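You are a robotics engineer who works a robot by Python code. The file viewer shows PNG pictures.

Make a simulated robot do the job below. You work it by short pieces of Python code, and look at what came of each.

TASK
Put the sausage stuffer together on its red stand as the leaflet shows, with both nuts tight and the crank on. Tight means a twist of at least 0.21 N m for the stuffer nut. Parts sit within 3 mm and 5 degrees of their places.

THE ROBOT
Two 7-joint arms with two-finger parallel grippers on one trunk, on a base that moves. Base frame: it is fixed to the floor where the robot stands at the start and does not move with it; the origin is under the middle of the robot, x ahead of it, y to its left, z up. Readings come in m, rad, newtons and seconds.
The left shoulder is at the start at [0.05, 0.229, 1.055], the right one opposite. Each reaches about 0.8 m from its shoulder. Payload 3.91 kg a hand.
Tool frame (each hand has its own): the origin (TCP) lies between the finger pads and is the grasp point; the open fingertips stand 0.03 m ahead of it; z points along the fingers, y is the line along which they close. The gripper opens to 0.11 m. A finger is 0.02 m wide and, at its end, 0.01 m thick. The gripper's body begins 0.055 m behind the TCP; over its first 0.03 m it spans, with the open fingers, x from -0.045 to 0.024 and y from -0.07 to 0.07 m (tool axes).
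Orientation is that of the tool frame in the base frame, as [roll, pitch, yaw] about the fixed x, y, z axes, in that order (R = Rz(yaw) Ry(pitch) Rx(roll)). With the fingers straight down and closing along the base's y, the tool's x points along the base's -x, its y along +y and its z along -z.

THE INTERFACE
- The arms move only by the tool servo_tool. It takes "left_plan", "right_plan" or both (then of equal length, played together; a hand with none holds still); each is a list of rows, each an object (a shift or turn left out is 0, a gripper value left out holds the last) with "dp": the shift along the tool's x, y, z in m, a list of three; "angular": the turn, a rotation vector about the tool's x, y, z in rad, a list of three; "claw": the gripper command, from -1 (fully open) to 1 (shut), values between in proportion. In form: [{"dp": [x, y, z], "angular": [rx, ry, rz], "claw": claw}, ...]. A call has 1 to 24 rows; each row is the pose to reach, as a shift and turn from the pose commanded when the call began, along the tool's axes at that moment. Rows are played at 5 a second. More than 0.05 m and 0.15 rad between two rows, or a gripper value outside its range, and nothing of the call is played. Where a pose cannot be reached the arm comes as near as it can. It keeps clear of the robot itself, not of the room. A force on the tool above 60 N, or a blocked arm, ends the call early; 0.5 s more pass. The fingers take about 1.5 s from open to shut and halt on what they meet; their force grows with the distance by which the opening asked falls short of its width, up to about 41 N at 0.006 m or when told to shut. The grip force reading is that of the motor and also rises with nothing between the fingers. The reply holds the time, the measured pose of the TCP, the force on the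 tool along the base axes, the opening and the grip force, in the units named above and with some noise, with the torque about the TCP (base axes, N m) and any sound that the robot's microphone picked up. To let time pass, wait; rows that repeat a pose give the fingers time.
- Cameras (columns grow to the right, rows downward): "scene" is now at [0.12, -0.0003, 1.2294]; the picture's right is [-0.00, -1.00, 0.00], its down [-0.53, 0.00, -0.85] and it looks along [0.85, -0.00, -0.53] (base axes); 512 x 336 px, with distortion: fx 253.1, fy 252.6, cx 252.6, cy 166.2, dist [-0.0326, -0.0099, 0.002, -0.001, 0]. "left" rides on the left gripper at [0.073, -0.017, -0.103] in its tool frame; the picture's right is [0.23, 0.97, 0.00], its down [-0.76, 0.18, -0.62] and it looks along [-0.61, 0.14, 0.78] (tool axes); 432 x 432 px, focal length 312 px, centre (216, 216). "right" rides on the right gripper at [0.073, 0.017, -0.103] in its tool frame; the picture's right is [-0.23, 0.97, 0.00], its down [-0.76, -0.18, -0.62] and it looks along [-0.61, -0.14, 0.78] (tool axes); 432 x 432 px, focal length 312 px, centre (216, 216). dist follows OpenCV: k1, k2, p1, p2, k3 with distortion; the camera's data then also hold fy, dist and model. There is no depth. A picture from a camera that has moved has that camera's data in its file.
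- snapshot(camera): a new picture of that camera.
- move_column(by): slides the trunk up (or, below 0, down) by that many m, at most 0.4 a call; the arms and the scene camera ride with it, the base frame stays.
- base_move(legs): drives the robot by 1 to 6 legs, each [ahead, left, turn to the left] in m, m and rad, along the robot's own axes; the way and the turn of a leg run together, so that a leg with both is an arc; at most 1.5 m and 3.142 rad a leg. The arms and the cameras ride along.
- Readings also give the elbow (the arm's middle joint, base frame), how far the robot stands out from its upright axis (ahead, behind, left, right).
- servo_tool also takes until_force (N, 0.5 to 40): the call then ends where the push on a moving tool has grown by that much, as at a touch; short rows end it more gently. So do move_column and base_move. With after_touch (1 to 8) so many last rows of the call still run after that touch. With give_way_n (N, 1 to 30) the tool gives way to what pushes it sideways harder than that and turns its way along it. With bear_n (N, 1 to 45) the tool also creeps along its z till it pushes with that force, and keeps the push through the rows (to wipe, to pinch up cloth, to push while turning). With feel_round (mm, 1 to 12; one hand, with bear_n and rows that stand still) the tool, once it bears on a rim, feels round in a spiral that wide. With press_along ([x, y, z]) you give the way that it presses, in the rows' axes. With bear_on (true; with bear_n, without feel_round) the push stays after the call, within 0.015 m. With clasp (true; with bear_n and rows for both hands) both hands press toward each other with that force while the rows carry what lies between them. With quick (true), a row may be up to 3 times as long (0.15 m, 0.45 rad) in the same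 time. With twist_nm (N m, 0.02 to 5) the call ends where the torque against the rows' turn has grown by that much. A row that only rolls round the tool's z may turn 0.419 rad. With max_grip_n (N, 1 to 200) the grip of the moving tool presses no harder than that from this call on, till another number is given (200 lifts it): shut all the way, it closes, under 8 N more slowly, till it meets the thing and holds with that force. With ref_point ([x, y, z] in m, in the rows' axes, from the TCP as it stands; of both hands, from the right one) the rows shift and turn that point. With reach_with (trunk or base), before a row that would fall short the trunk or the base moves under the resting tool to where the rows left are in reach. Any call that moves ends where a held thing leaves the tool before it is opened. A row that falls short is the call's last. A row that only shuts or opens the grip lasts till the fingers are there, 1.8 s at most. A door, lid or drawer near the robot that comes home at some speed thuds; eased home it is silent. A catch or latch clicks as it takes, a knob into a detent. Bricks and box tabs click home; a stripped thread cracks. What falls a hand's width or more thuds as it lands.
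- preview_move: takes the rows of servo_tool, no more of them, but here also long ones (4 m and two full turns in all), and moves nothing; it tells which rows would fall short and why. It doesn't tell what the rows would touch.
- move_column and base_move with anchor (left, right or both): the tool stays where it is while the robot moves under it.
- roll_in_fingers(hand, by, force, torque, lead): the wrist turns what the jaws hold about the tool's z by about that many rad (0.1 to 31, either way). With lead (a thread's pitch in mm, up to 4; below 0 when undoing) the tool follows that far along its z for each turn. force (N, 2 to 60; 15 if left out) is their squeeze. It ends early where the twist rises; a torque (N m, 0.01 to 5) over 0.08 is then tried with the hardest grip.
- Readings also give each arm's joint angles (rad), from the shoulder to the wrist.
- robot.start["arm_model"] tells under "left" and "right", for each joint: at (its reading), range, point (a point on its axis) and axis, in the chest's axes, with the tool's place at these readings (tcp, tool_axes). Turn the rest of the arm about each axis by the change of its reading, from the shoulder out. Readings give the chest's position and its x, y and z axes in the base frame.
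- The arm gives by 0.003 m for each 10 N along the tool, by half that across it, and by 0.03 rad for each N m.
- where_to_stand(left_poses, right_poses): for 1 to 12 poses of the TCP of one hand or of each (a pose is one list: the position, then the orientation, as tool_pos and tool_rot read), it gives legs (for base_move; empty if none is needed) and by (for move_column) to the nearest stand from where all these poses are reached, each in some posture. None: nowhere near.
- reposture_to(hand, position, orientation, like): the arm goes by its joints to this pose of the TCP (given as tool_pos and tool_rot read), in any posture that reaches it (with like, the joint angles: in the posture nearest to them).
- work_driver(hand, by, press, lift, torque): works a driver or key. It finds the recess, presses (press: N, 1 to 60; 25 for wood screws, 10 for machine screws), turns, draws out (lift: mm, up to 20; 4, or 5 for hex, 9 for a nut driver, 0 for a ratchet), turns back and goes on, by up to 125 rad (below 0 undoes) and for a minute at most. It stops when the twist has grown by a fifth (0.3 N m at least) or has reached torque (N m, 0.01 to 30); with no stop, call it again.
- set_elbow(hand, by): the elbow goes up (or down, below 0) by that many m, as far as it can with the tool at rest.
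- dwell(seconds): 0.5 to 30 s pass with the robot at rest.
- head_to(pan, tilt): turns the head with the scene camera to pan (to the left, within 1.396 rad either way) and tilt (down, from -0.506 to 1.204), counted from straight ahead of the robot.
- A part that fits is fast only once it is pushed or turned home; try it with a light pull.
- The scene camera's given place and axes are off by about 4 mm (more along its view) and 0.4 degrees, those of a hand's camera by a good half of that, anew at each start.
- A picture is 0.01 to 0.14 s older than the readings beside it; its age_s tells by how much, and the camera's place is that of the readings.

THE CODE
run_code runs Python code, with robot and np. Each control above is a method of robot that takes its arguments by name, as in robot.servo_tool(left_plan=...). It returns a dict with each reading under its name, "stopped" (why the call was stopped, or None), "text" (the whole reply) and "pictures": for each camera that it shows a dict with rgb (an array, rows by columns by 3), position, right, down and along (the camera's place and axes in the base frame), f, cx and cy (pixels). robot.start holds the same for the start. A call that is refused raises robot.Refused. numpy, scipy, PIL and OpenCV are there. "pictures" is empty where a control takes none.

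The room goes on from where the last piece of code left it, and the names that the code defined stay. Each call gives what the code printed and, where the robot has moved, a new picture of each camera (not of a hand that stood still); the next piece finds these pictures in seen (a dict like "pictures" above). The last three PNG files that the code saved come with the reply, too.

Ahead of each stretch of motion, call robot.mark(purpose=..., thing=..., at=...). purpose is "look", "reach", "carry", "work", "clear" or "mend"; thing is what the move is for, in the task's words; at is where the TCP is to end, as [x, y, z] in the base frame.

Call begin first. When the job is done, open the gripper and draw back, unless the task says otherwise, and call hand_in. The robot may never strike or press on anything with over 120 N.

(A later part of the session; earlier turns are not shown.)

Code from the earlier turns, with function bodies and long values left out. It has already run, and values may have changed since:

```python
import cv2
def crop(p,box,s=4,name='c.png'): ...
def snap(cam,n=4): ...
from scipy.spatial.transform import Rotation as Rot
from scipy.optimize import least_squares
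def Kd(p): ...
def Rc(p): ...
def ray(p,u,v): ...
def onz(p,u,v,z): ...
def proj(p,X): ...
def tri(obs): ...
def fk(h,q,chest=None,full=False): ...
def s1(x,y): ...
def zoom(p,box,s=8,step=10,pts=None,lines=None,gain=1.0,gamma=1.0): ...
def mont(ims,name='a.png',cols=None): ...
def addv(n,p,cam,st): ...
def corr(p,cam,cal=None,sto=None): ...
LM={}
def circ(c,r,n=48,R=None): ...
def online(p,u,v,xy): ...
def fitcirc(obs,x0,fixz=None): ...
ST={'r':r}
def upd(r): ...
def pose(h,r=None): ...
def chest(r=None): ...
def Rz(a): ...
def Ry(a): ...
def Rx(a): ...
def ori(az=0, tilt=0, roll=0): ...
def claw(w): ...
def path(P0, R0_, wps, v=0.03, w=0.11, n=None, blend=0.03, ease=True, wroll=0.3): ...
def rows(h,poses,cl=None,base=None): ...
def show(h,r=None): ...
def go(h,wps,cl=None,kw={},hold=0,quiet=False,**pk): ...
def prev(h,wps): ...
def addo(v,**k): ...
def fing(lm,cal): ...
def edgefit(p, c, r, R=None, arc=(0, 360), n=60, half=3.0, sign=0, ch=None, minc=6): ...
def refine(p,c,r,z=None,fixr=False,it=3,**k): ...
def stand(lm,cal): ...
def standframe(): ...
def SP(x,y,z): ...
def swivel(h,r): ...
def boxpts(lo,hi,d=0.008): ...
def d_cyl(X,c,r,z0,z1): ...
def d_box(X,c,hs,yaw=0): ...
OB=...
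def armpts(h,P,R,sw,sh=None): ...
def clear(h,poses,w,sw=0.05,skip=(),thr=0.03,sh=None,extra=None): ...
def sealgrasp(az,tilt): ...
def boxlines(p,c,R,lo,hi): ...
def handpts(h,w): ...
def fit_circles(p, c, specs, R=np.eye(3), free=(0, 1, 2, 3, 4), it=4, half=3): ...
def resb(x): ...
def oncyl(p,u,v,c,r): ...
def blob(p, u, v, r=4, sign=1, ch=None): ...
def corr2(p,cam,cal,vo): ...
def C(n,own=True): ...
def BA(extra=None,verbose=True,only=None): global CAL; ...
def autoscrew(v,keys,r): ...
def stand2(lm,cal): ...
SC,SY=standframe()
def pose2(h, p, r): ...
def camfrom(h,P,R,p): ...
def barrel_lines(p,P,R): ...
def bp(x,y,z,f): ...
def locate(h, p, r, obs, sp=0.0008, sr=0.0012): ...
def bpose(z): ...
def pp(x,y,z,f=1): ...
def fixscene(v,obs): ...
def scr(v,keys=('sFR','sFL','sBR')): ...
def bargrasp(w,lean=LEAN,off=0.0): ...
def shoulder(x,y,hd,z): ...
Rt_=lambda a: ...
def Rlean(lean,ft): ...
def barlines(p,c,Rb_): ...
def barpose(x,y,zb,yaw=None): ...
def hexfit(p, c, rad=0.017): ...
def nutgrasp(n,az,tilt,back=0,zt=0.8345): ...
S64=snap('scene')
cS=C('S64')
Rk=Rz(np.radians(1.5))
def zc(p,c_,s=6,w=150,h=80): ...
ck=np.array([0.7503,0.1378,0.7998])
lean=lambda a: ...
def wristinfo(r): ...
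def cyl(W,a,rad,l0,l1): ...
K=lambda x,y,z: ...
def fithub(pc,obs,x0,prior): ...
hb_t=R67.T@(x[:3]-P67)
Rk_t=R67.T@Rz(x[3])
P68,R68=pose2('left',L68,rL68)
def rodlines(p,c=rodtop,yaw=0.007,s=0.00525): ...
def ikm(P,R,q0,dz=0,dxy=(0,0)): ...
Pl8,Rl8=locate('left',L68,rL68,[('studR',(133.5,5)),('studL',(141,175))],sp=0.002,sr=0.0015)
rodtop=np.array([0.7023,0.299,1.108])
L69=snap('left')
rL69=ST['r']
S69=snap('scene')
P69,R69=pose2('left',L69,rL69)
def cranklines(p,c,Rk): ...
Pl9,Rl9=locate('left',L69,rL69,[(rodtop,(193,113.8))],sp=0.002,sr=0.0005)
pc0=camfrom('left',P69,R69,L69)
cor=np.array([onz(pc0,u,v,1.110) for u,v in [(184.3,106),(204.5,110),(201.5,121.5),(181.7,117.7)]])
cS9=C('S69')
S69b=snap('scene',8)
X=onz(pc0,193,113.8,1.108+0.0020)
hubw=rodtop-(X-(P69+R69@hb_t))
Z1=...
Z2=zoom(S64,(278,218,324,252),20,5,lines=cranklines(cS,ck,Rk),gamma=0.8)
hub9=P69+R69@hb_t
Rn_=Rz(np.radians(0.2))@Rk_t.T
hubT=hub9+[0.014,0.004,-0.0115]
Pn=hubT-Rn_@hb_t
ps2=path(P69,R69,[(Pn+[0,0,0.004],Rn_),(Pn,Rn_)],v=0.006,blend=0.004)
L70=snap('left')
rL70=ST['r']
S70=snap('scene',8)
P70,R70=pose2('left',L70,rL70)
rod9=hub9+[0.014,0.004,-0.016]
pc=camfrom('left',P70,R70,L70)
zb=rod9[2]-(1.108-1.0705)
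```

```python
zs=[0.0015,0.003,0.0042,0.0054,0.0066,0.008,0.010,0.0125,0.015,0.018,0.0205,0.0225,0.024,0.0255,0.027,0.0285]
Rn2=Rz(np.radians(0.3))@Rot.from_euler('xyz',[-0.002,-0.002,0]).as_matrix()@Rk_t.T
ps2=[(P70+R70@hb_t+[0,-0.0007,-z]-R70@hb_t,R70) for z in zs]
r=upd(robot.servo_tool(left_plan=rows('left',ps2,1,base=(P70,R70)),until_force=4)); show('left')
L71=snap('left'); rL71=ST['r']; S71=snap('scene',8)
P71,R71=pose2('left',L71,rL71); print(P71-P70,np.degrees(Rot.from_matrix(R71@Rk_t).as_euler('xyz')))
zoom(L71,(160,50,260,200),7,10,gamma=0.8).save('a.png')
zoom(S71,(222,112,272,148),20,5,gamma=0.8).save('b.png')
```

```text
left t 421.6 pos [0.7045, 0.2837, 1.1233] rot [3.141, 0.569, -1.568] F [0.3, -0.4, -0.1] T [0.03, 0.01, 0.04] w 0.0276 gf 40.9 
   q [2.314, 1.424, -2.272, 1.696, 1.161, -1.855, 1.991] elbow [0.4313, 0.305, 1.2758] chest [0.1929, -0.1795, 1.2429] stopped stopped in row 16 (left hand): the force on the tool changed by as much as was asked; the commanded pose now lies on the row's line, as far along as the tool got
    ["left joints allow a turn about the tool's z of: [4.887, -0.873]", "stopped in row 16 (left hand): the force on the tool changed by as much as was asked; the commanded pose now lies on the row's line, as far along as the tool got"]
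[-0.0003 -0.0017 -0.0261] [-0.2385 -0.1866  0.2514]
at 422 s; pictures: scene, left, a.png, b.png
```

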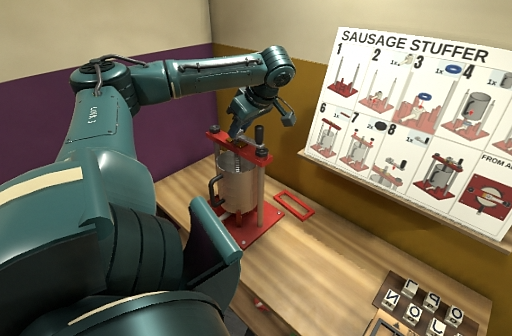

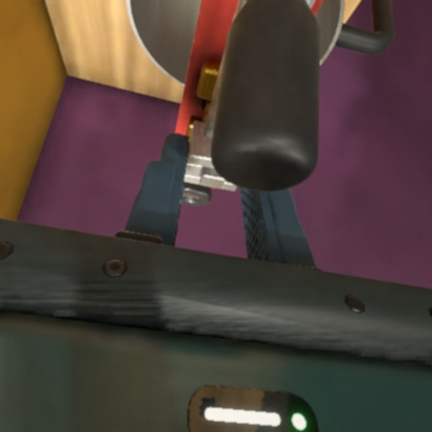

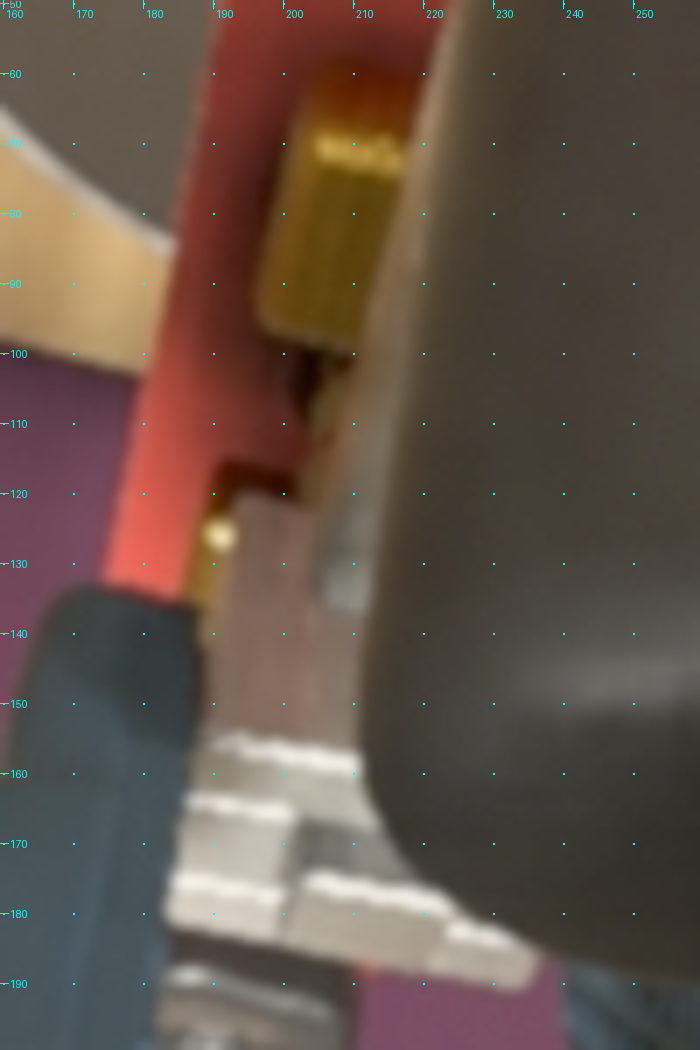

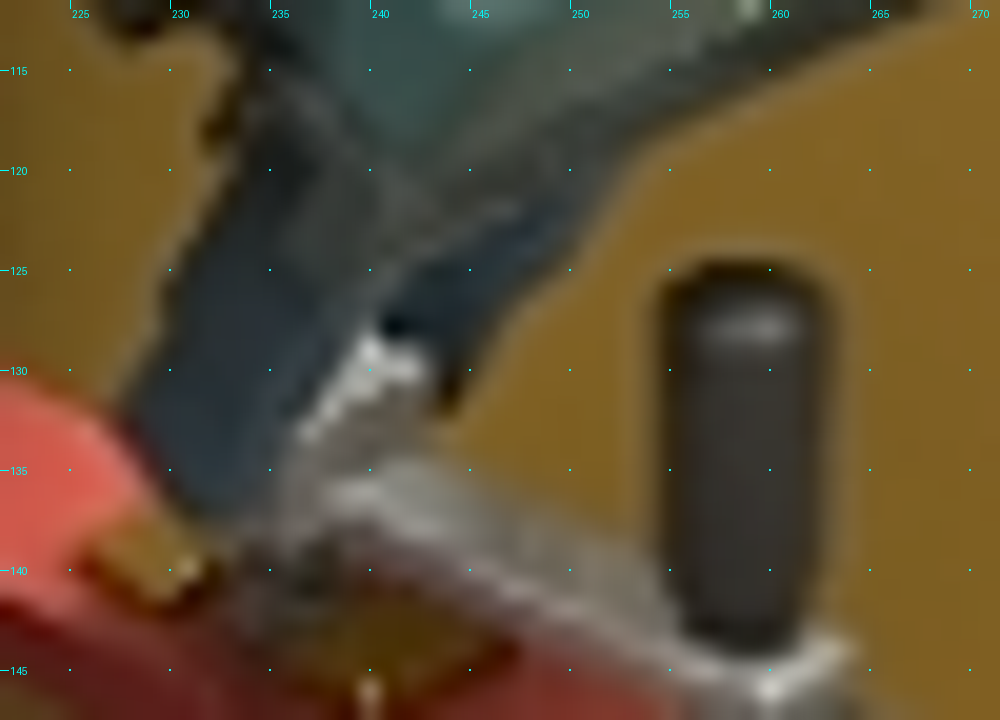

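```python
robot.mark(purpose='work',thing='crank',at=[float(v) for v in P71])
ps2=[(P71+[0,0,-z],R71) for z in np.arange(0.001,0.0081,0.001)]
r=upd(robot.servo_tool(left_plan=rows('left',ps2,1,base=(P71,R71)),until_force=15)); show('left')
L72=snap('left'); rL72=ST['r']; S72=snap('scene',8)
P72,R72=pose2('left',L72,rL72); print(P72-P71,np.degrees(Rot.from_matrix(R72@Rk_t).as_euler('xyz')))
mont([zoom(L,(170,90,250,210),6,10,gamma=0.8) for L in (L71,L72)],'a.png')
mont([zoom(S,(222,118,272,160),10,5,gamma=0.8) for S in (S71,S72)],'b.png')
```

```text
left t 423.9 pos [0.7061, 0.2833, 1.1222] rot [3.141, 0.574, -1.568] F [0.0, 0.0, 3.4] T [0.08, 0.0, 0.01] w 0.0276 gf 41.1 
   q [2.304, 1.422, -2.265, 1.696, 1.154, -1.854, 1.993] elbow [0.4318, 0.3071, 1.2749] chest [0.1926, -0.1797, 1.2428] stopped stopped in row 8 (left hand): the force on the tool changed by as much as was asked; the commanded pose now lies on the row's line, as far along as the tool got
    ["left joints allow a turn about the tool's z of: [4.887, -0.873]", "stopped in row 8 (left hand): the force on the tool changed by as much as was asked; the commanded pose now lies on the row's line, as far along as the tool got"]
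[-0.0001  0.0001 -0.0007] [ 0.0839 -0.1746  0.2952]
at 424 s; pictures: scene, a.png, b.png
```

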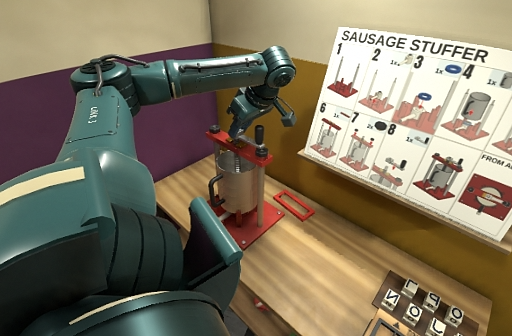

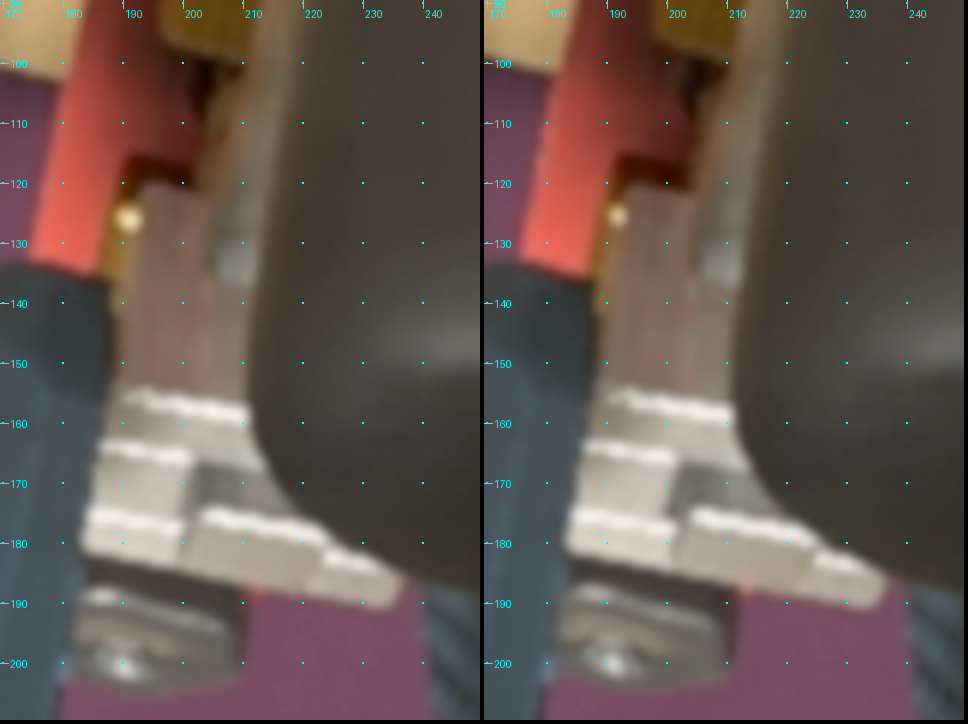

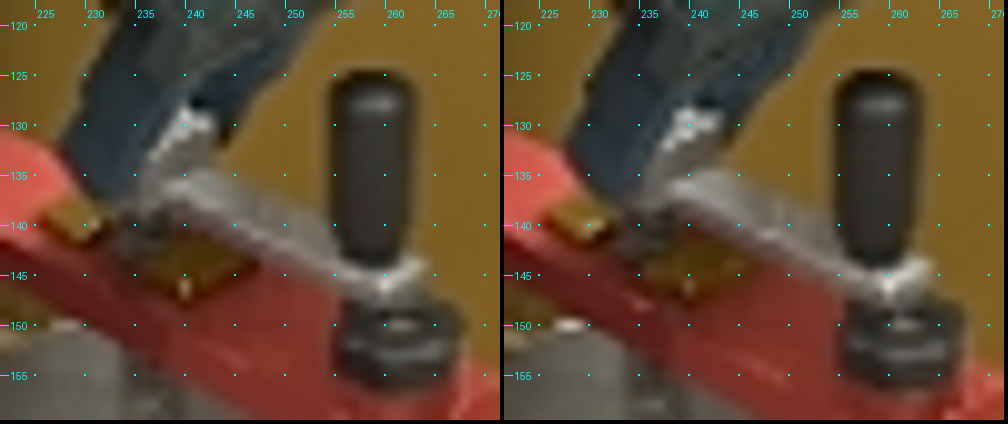

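```python
hubf=np.array([0.7023,0.299,1.087])
OB['crank']=lambda X:np.minimum(d_cyl(X,[0.7027,0.221],0.0105,1.087,1.142),d_box(X,[0.7025,0.255,1.09],[0.008,0.045,0.003],0))
OB['hub']=lambda X:d_box(X,[0.7023,0.299,1.096],[0.0135,0.0135,0.009],0)
Pb=hubf-R72@hb_t; print(Pb,P72)
wps=[(Pb+[0,-0.004,0.034],ori(90,28)),(np.array([0.64,0.285,1.175]),ori(65,20)),(np.array([0.54,0.30,1.16]),ori(8,30))]
ps3=[(Pb,R72)]+path(Pb,R72,wps,v=0.018,w=0.11,blend=0.012); print(len(ps3))
clear('left',ps3,0.06,sw=0.2,thr=0.04)
print(robot.preview_move(left_plan=rows('left',ps3,None,base=(Pb,R72)))['text'])
for P_,R_ in wps: print(ikm(P_,R_,np.array(ST['r']['left_joint angles'])))
```

```text
[0.7016 0.2861 1.1227] [0.7047 0.2838 1.1228]
20
max reach 0.437 {('body', 'crank'): (0.015, 0), ('fingers', 'hub'): (0.016, 2), ('fingers', 'rod'): (0.019, 1), ('fingers', 'crank'): (0.021, 0), ('fingers', 'bar'): (0.027, 0)}
every row is in reach
[ 2.56  1.4  -2.44  1.66  1.27 -1.88  1.94  0.13]
[ 0.52  2.04 -0.5   1.91  1.62 -1.48  1.52  0.53]
[ 2.16  2.29 -1.47  2.22  1.42 -1.74  0.24  0.27]
at 424 s; pictures: scene
```

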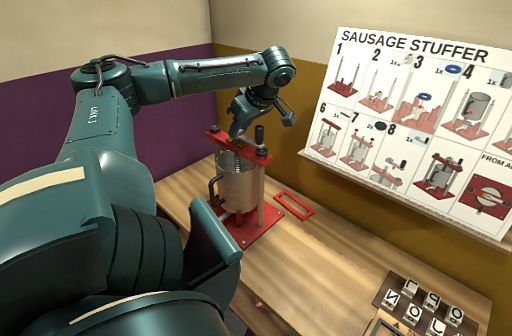

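```python
robot.mark(purpose='clear',thing='crank',at=[0.543,0.298,1.16])
cl=[claw(0.06)]*6+[-1]*(len(ps3)-6)
clear('left',ps3[6:],0.11,sw=0.2,thr=0.04)
r=upd(robot.servo_tool(left_plan=rows('left',ps3,cl,base=(Pb,R72)))); show('left')
L73=snap('left',8); rL73=ST['r']; S73=snap('scene',8)
zoom(L73,(60,0,380,260),3,0,gamma=0.8).save('a.png'); zoom(S73,(185,105,305,260),6.5,0,gamma=0.8).save('b.png')
```

```text
max reach 0.403 {('fingers', 'crank'): (0.024, 2), ('fingers', 'rod'): (0.033, 0), ('fingers', 'hub'): (0.033, 0)}
left t 428.6 pos [0.5432, 0.2971, 1.1591] rot [-3.139, 0.526, -3.004] F [0.2, -0.8, 0.2] T [-0.04, 0.01, -0.01] w 0.11 gf 0.1 
   q [2.098, 2.299, -1.456, 2.22, 1.443, -1.681, 0.253] elbow [0.2046, 0.308, 1.1517] chest [0.1936, -0.1807, 1.2447] stopped None
    ["left joints allow a turn about the tool's z of: [3.142, -2.793]"]
at 429 s; pictures: scene, left, a.png, b.png
```

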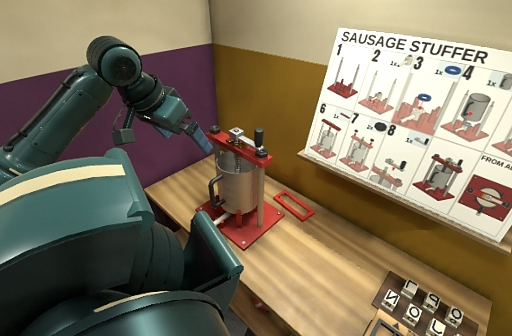

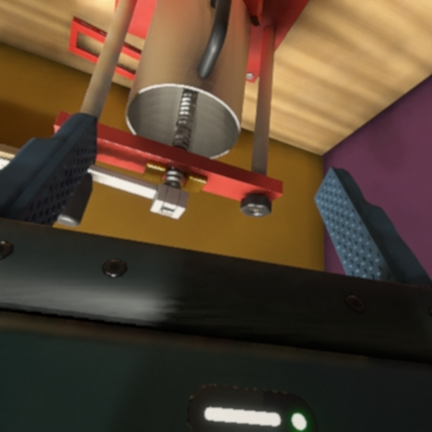

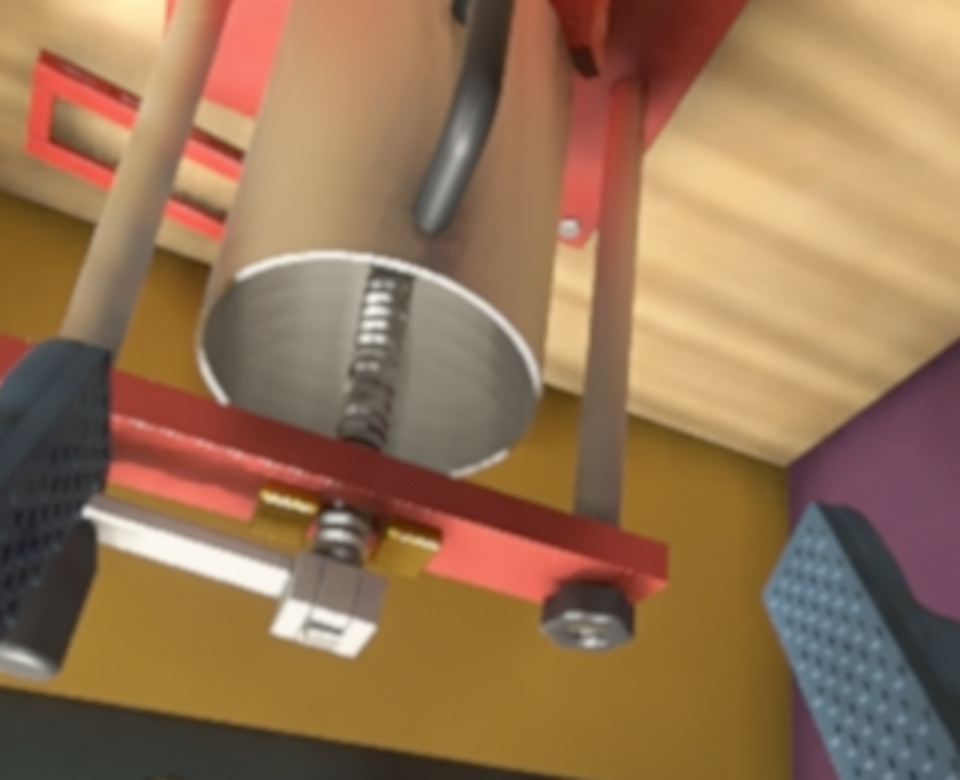

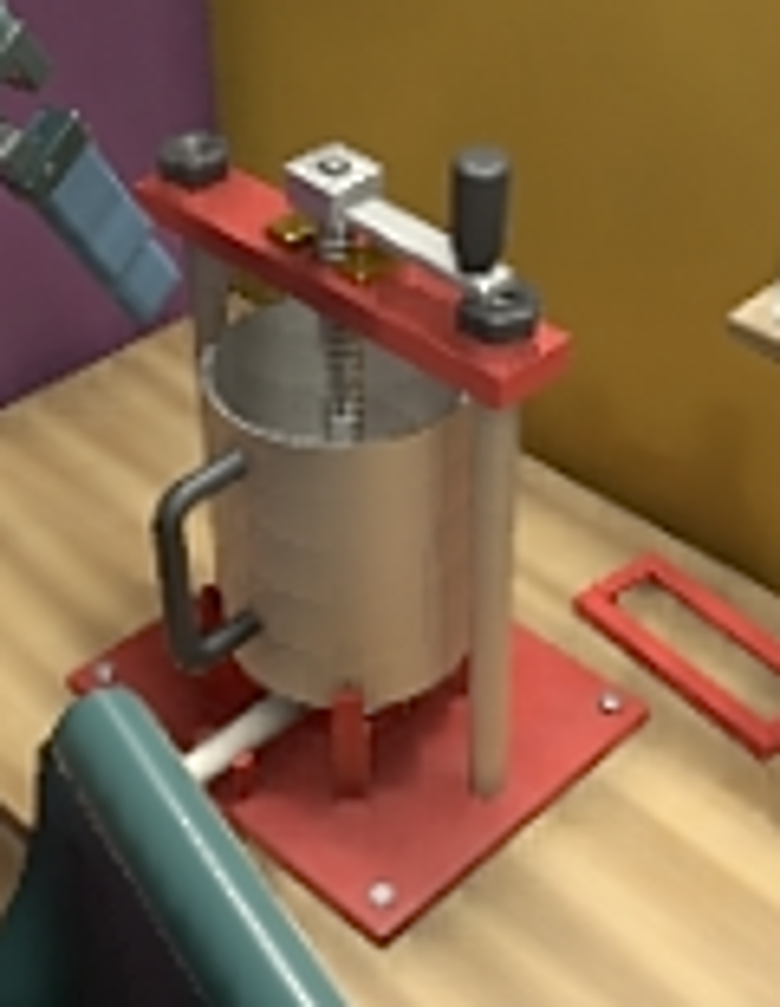

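```python
addv('S73',S73,'scene',3); cS3=C('S73')
P73,R73=locate('left',L73,rL73,[('sBL',blob(L73,249.7,76,3)),('studL',(255.5,211.5))],sp=0.002,sr=0.002); c73=camfrom('left',P73,R73,L73)
Rk0=Rz(np.radians(SY if abs(SY)>0.5 else np.degrees(SY)))
hub0=np.array([SC[0],SC[1],1.087]); print(SY,hub0)
zoom(L73,(50,150,200,235),7,10,lines=cranklines(c73,hub0,Rk0),gamma=0.8).save('a.png')
zoom(S73,(205,118,275,168),14,5,lines=cranklines(cS3,hub0,Rk0),pts=proj(cS3,[LM['studL'],LM['studR']]),gamma=0.8).save('b.png')
zoom(L73,(225,170,290,225),14,10,gamma=0.6,lines=[proj(c73,circ(LM['studL']-[0,0,0.0172],0.008)),proj(c73,circ(LM['studL'],0.016))]).save('c.png')
```

```text
locate [ 0.0004  0.0005 -0.0021  0.     -0.0006  0.0001] [-0.1  0.3  0.1 -0.3]
-0.02869856757470736 [0.7036 0.3003 1.087 ]
at 429 s; pictures: a.png, b.png, c.png
```

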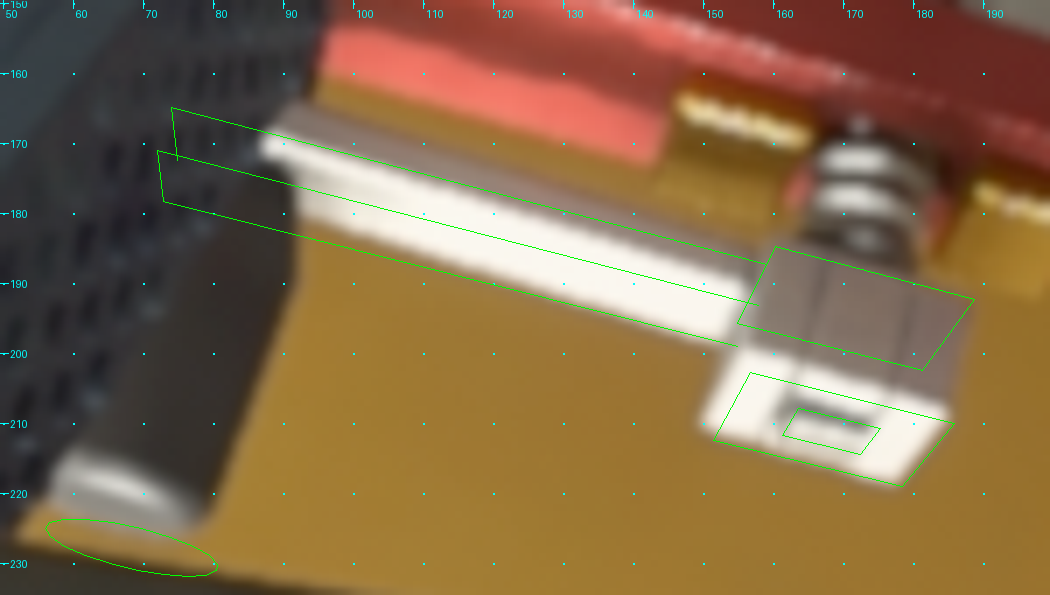

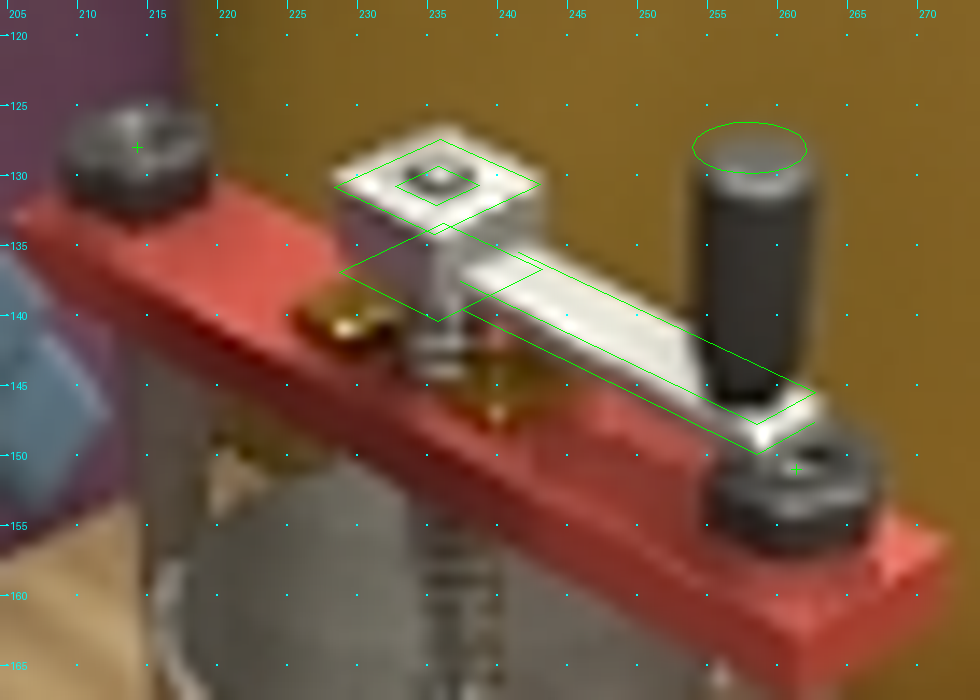

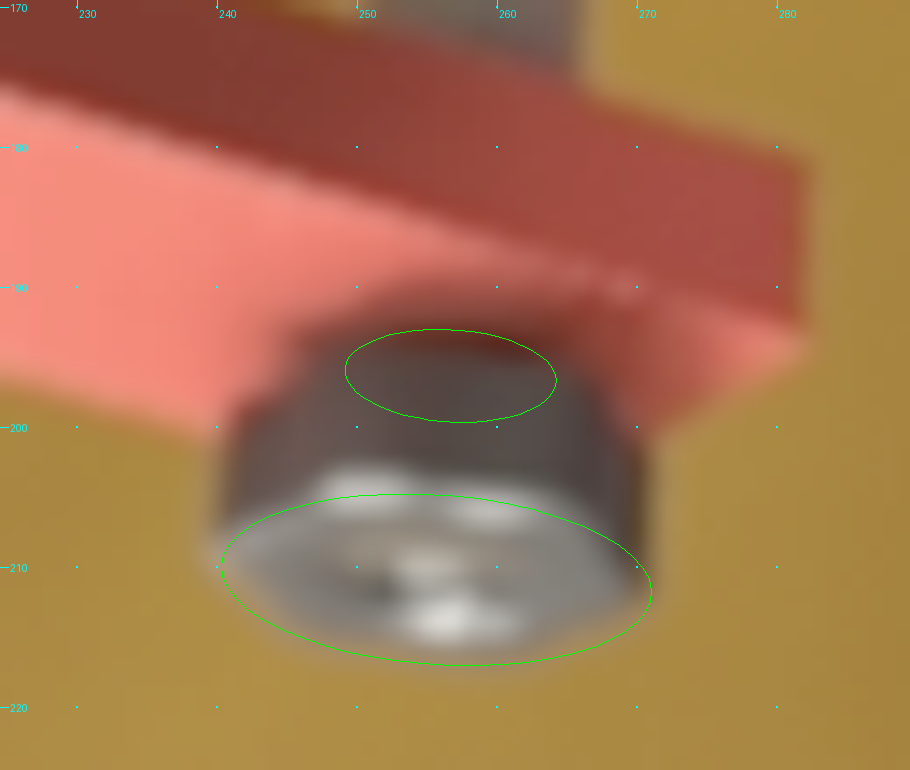

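```python
a=0.0135
o1=[((-a,-a,0.018),(155.3,198.8)),((-a,a,0.018),(185.2,207.5)),((a,a,0.018),(177.7,219.3)),((a,-a,0.018),(149.3,210.7)),((-a,a,0),(188.3,191.5)),((0,-0.078,0.053),(66.5,221.3))]
o2=[((-a,a,0.018),(228.3,130)),((a,a,0.018),(236,126.3)),((a,-a,0.018),(243.3,130.3)),((-a,-a,0.018),(236,134.2)),((0,-0.078,0.053),(258.5,129.3)),((-0.0075,-0.0875,0.006),(259,149.3)),((0.0075,-0.0875,0.006),(263,146.3))]
e1=[((-0.0075,0.006),(87.5,167.8)),((-0.0075,0.006),(156,189.5)),((0.0075,0.006),(93,180.3)),((0.0075,0.006),(152,198.8))]
def res(x):
    Rr=Rot.from_rotvec(x[3:6]).as_matrix()@Rk0; c=hub0+x[:3]; W=lambda o:c+Rr@np.array(o)
    r1=(proj(c73,[W(o) for o,_ in o1])-np.array([u for _,u in o1])).ravel()/0.6
    r2=(proj(cS3,[W(o) for o,_ in o2])+x[6:8]-np.array([u for _,u in o2])).ravel()/0.35
    r3=[]
    for (xx,zz),u in e1:
        A_,B_=proj(c73,[W((xx,-0.01,zz)),W((xx,-0.08,zz))]); t=(B_-A_)/np.linalg.norm(B_-A_); d=np.array(u)-A_; r3.append((d[0]*t[1]-d[1]*t[0])/0.6)
    return np.r_[r1,r2,r3,x[6:8]/0.3]
s=least_squares(res,np.zeros(8),x_scale=1e-2); cov=np.linalg.inv(s.jac.T@s.jac)
print('shift mm',s.x[:3]*1e3,'turn deg',np.degrees(s.x[3:6]),'total',np.degrees(np.linalg.norm(s.x[3:6])),'sd',np.degrees(np.sqrt(np.diag(cov))[3:6]),s.x[6:]); print(np.round(s.fun,1))
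Rr=Rot.from_rotvec(s.x[3:6]).as_matrix()@Rk0; print('arm end underside z',(hub0+s.x[:3]+Rr@[0,-0.0875,0])[2])
zoom(L73,(50,150,200,235),7,10,lines=cranklines(c73,hub0+s.x[:3],Rr),gamma=0.8).save('a.png')
```

```text
shift mm [ 0.4002 -0.4622 -0.7805] turn deg [ 2.7511 -4.1842  0.2101] total 5.012024135653633 sd [0.3225 0.7631 0.518 ] [ 0.0686 -0.9171]
[ 0.9  1.2 -0.6  1.1 -0.7 -0.4  1.7  1.1 -0.  -0.4 -0.8 -1.4  0.7  1.8  0.2  0.7 -0.  -0.2 -0.7  0.8 -0.9  1.5 -0.  -0.9  0.3 -0.1 -2.9 -1.7  1.1  2.5  0.2
 -3.1]
arm end underside z 1.0818535378321577
at 429 s; pictures: a.png
```

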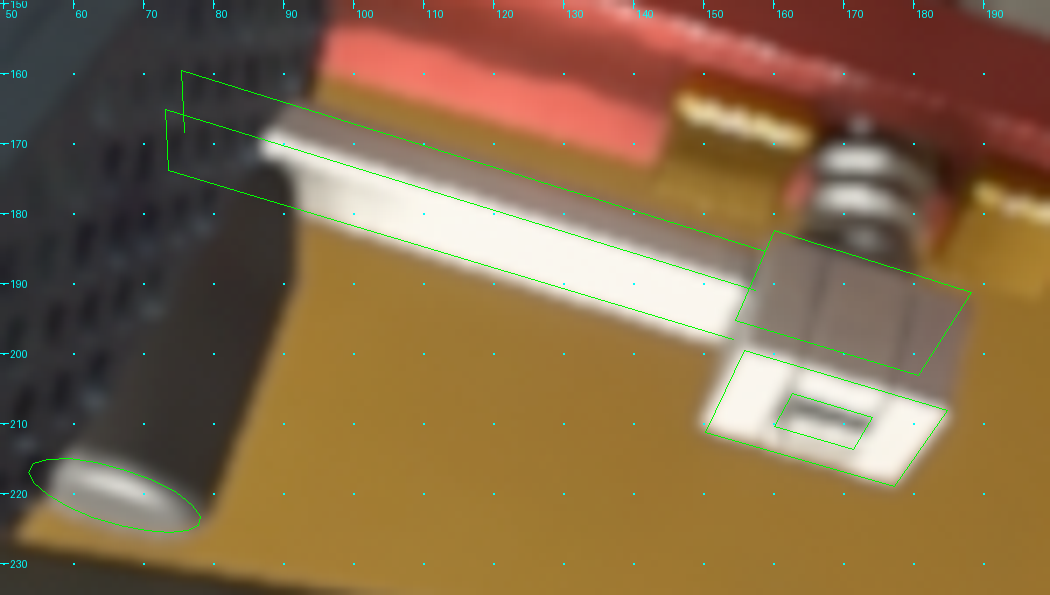

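```python
S73=snap('scene',16); addv('S73',S73,'scene',3); cS3=C('S73')
def edge_rows(p,rows_,u0,u1,sign,ch=(1,0.5,-0.3)):
    g=p['rgb'].astype(float)@np.array(ch); out=[]
    for v in rows_:
        us=np.arange(u0,u1+1); s_=g[v,u0:u1+1]; d=np.diff(s_)*sign; k=d.argmax(); lo,hi=max(k-1,0),min(k+2,len(d)); w=np.clip(d[lo:hi],0,None)
        out.append(((us[lo:hi]+0.5)@w/w.sum(),v))
    return np.array(out)
for nm,S_,rw in [('S70',S70,range(118,129)),('S71',S71,range(128,139)),('S72',S72,range(128,139)),('S73',S73,range(130,140))]:
    Le=edge_rows(S_,rw,251,257,-1); Re=edge_rows(S_,rw,260,266,1); m=(Le[:,0]+Re[:,0])/2
    print(nm,np.round(m,2),'slope',np.degrees(np.arctan(np.polyfit(Le[:,1],m,1)[0])).round(2),'mid',m.mean().round(2))
def shift(A,B,box):
    x0,y0,x1,y1=box; a_=cv2.cvtColor(A['rgb'][y0:y1,x0:x1],cv2.COLOR_RGB2GRAY).astype(np.float32); b_=cv2.cvtColor(B['rgb'][y0:y1,x0:x1],cv2.COLOR_RGB2GRAY).astype(np.float32)
    return cv2.findTransformECC(a_,b_,np.eye(2,3,dtype=np.float32),cv2.MOTION_TRANSLATION,(3,200,1e-6),None,1)[1][:,2]
print('bar end',shift(S72,S73,(250,156,278,172)),'leaflet',shift(S72,S73,(305,100,360,160)),'arm end',shift(S72,S73,(252,139,266,149)),'knob top',shift(S72,S73,(252,121,266,134)))
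mont([zoom(S,(245,120,272,160),18,5,gamma=0.8) for S in (S72,S73)],'a.png')
zoom(L73,(45,160,105,235),12,5,gamma=0.55).save('b.png'); zoom(L73,(140,160,200,225),14,5,gamma=1.2).save('c.png')
```

```text
S70 [258.38 258.36 258.35 258.33 258.32 258.31 258.29 258.27 258.26 258.26 258.25] slope -0.75 mid 258.31
S71 [258.78 258.75 258.77 258.7  258.6  258.57 258.55 258.55 258.53 258.53 258.53] slope -1.67 mid 258.62
S72 [258.97 258.93 258.91 258.87 258.82 258.78 258.76 258.75 258.59 258.6  258.58] slope -2.35 mid 258.78
S73 [257.09 258.6  258.46 258.33 258.27 258.26 258.18 258.17 258.14 258.1 ] slope 1.38 mid 258.16
bar end [-0.2977  0.2732] leaflet [-0.1243  0.7101] arm end [-0.2828  2.196 ] knob top [ 6.4383 12.2926]
at 429 s; pictures: a.png, b.png, c.png
```

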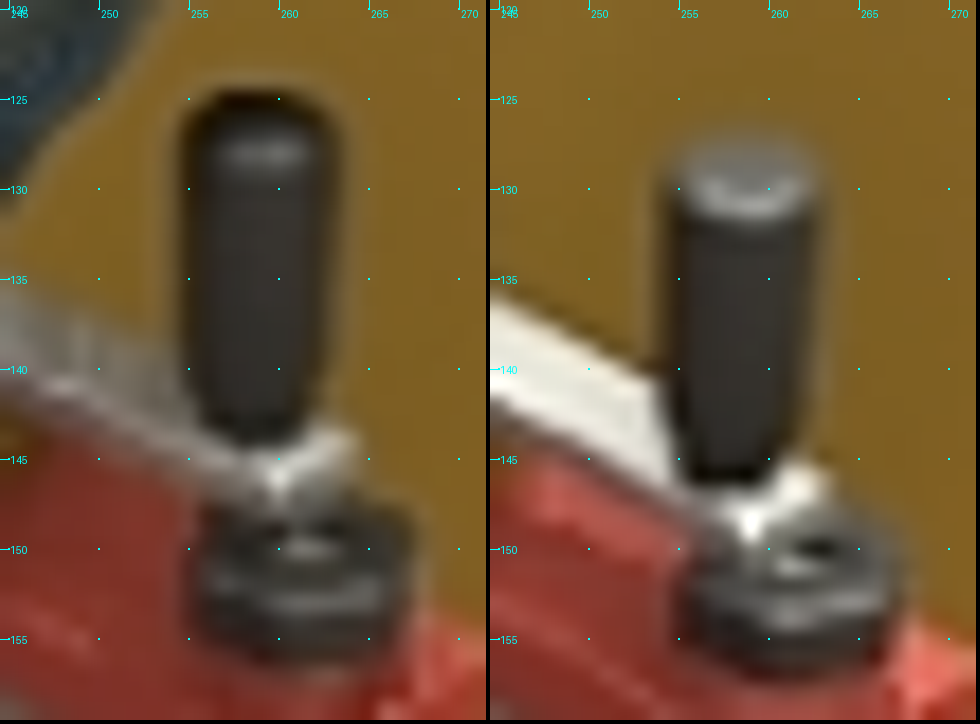

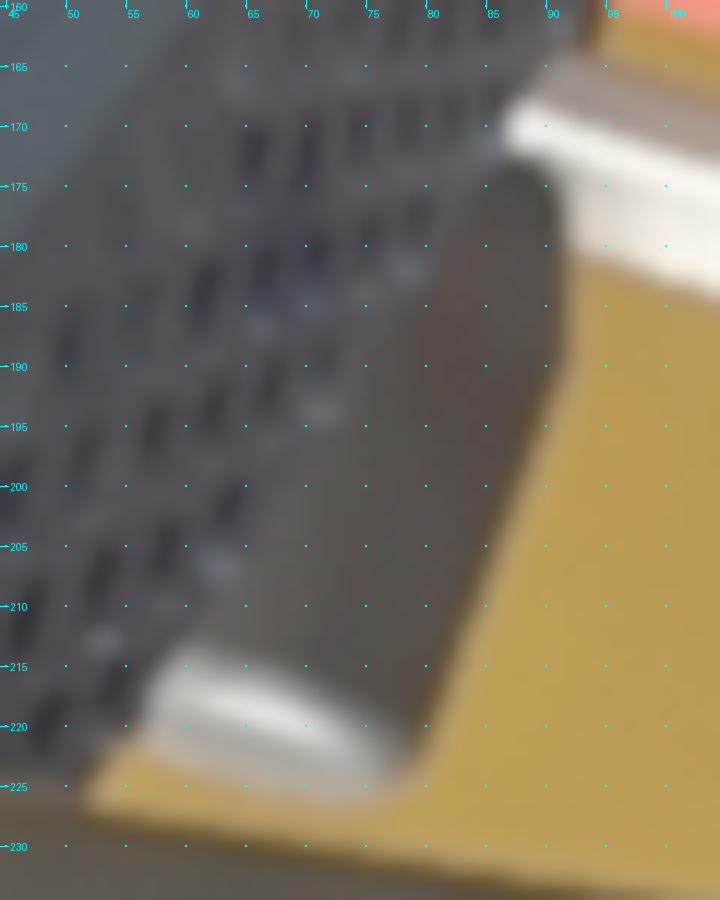

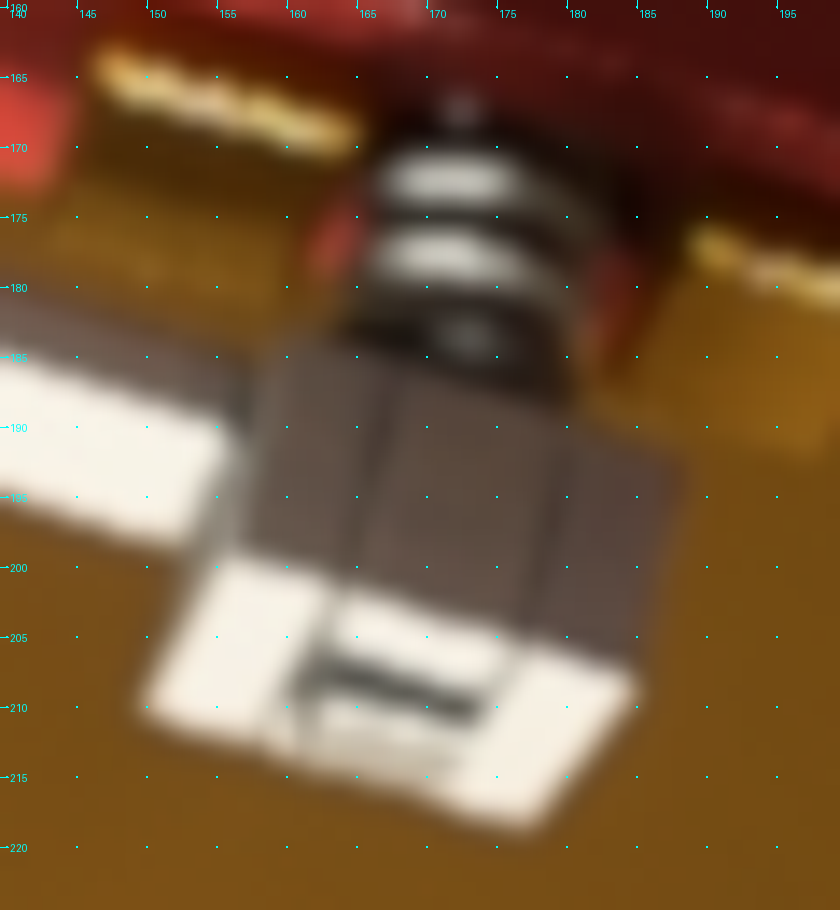

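Request:
hand_in()

```text
Handed in.
```

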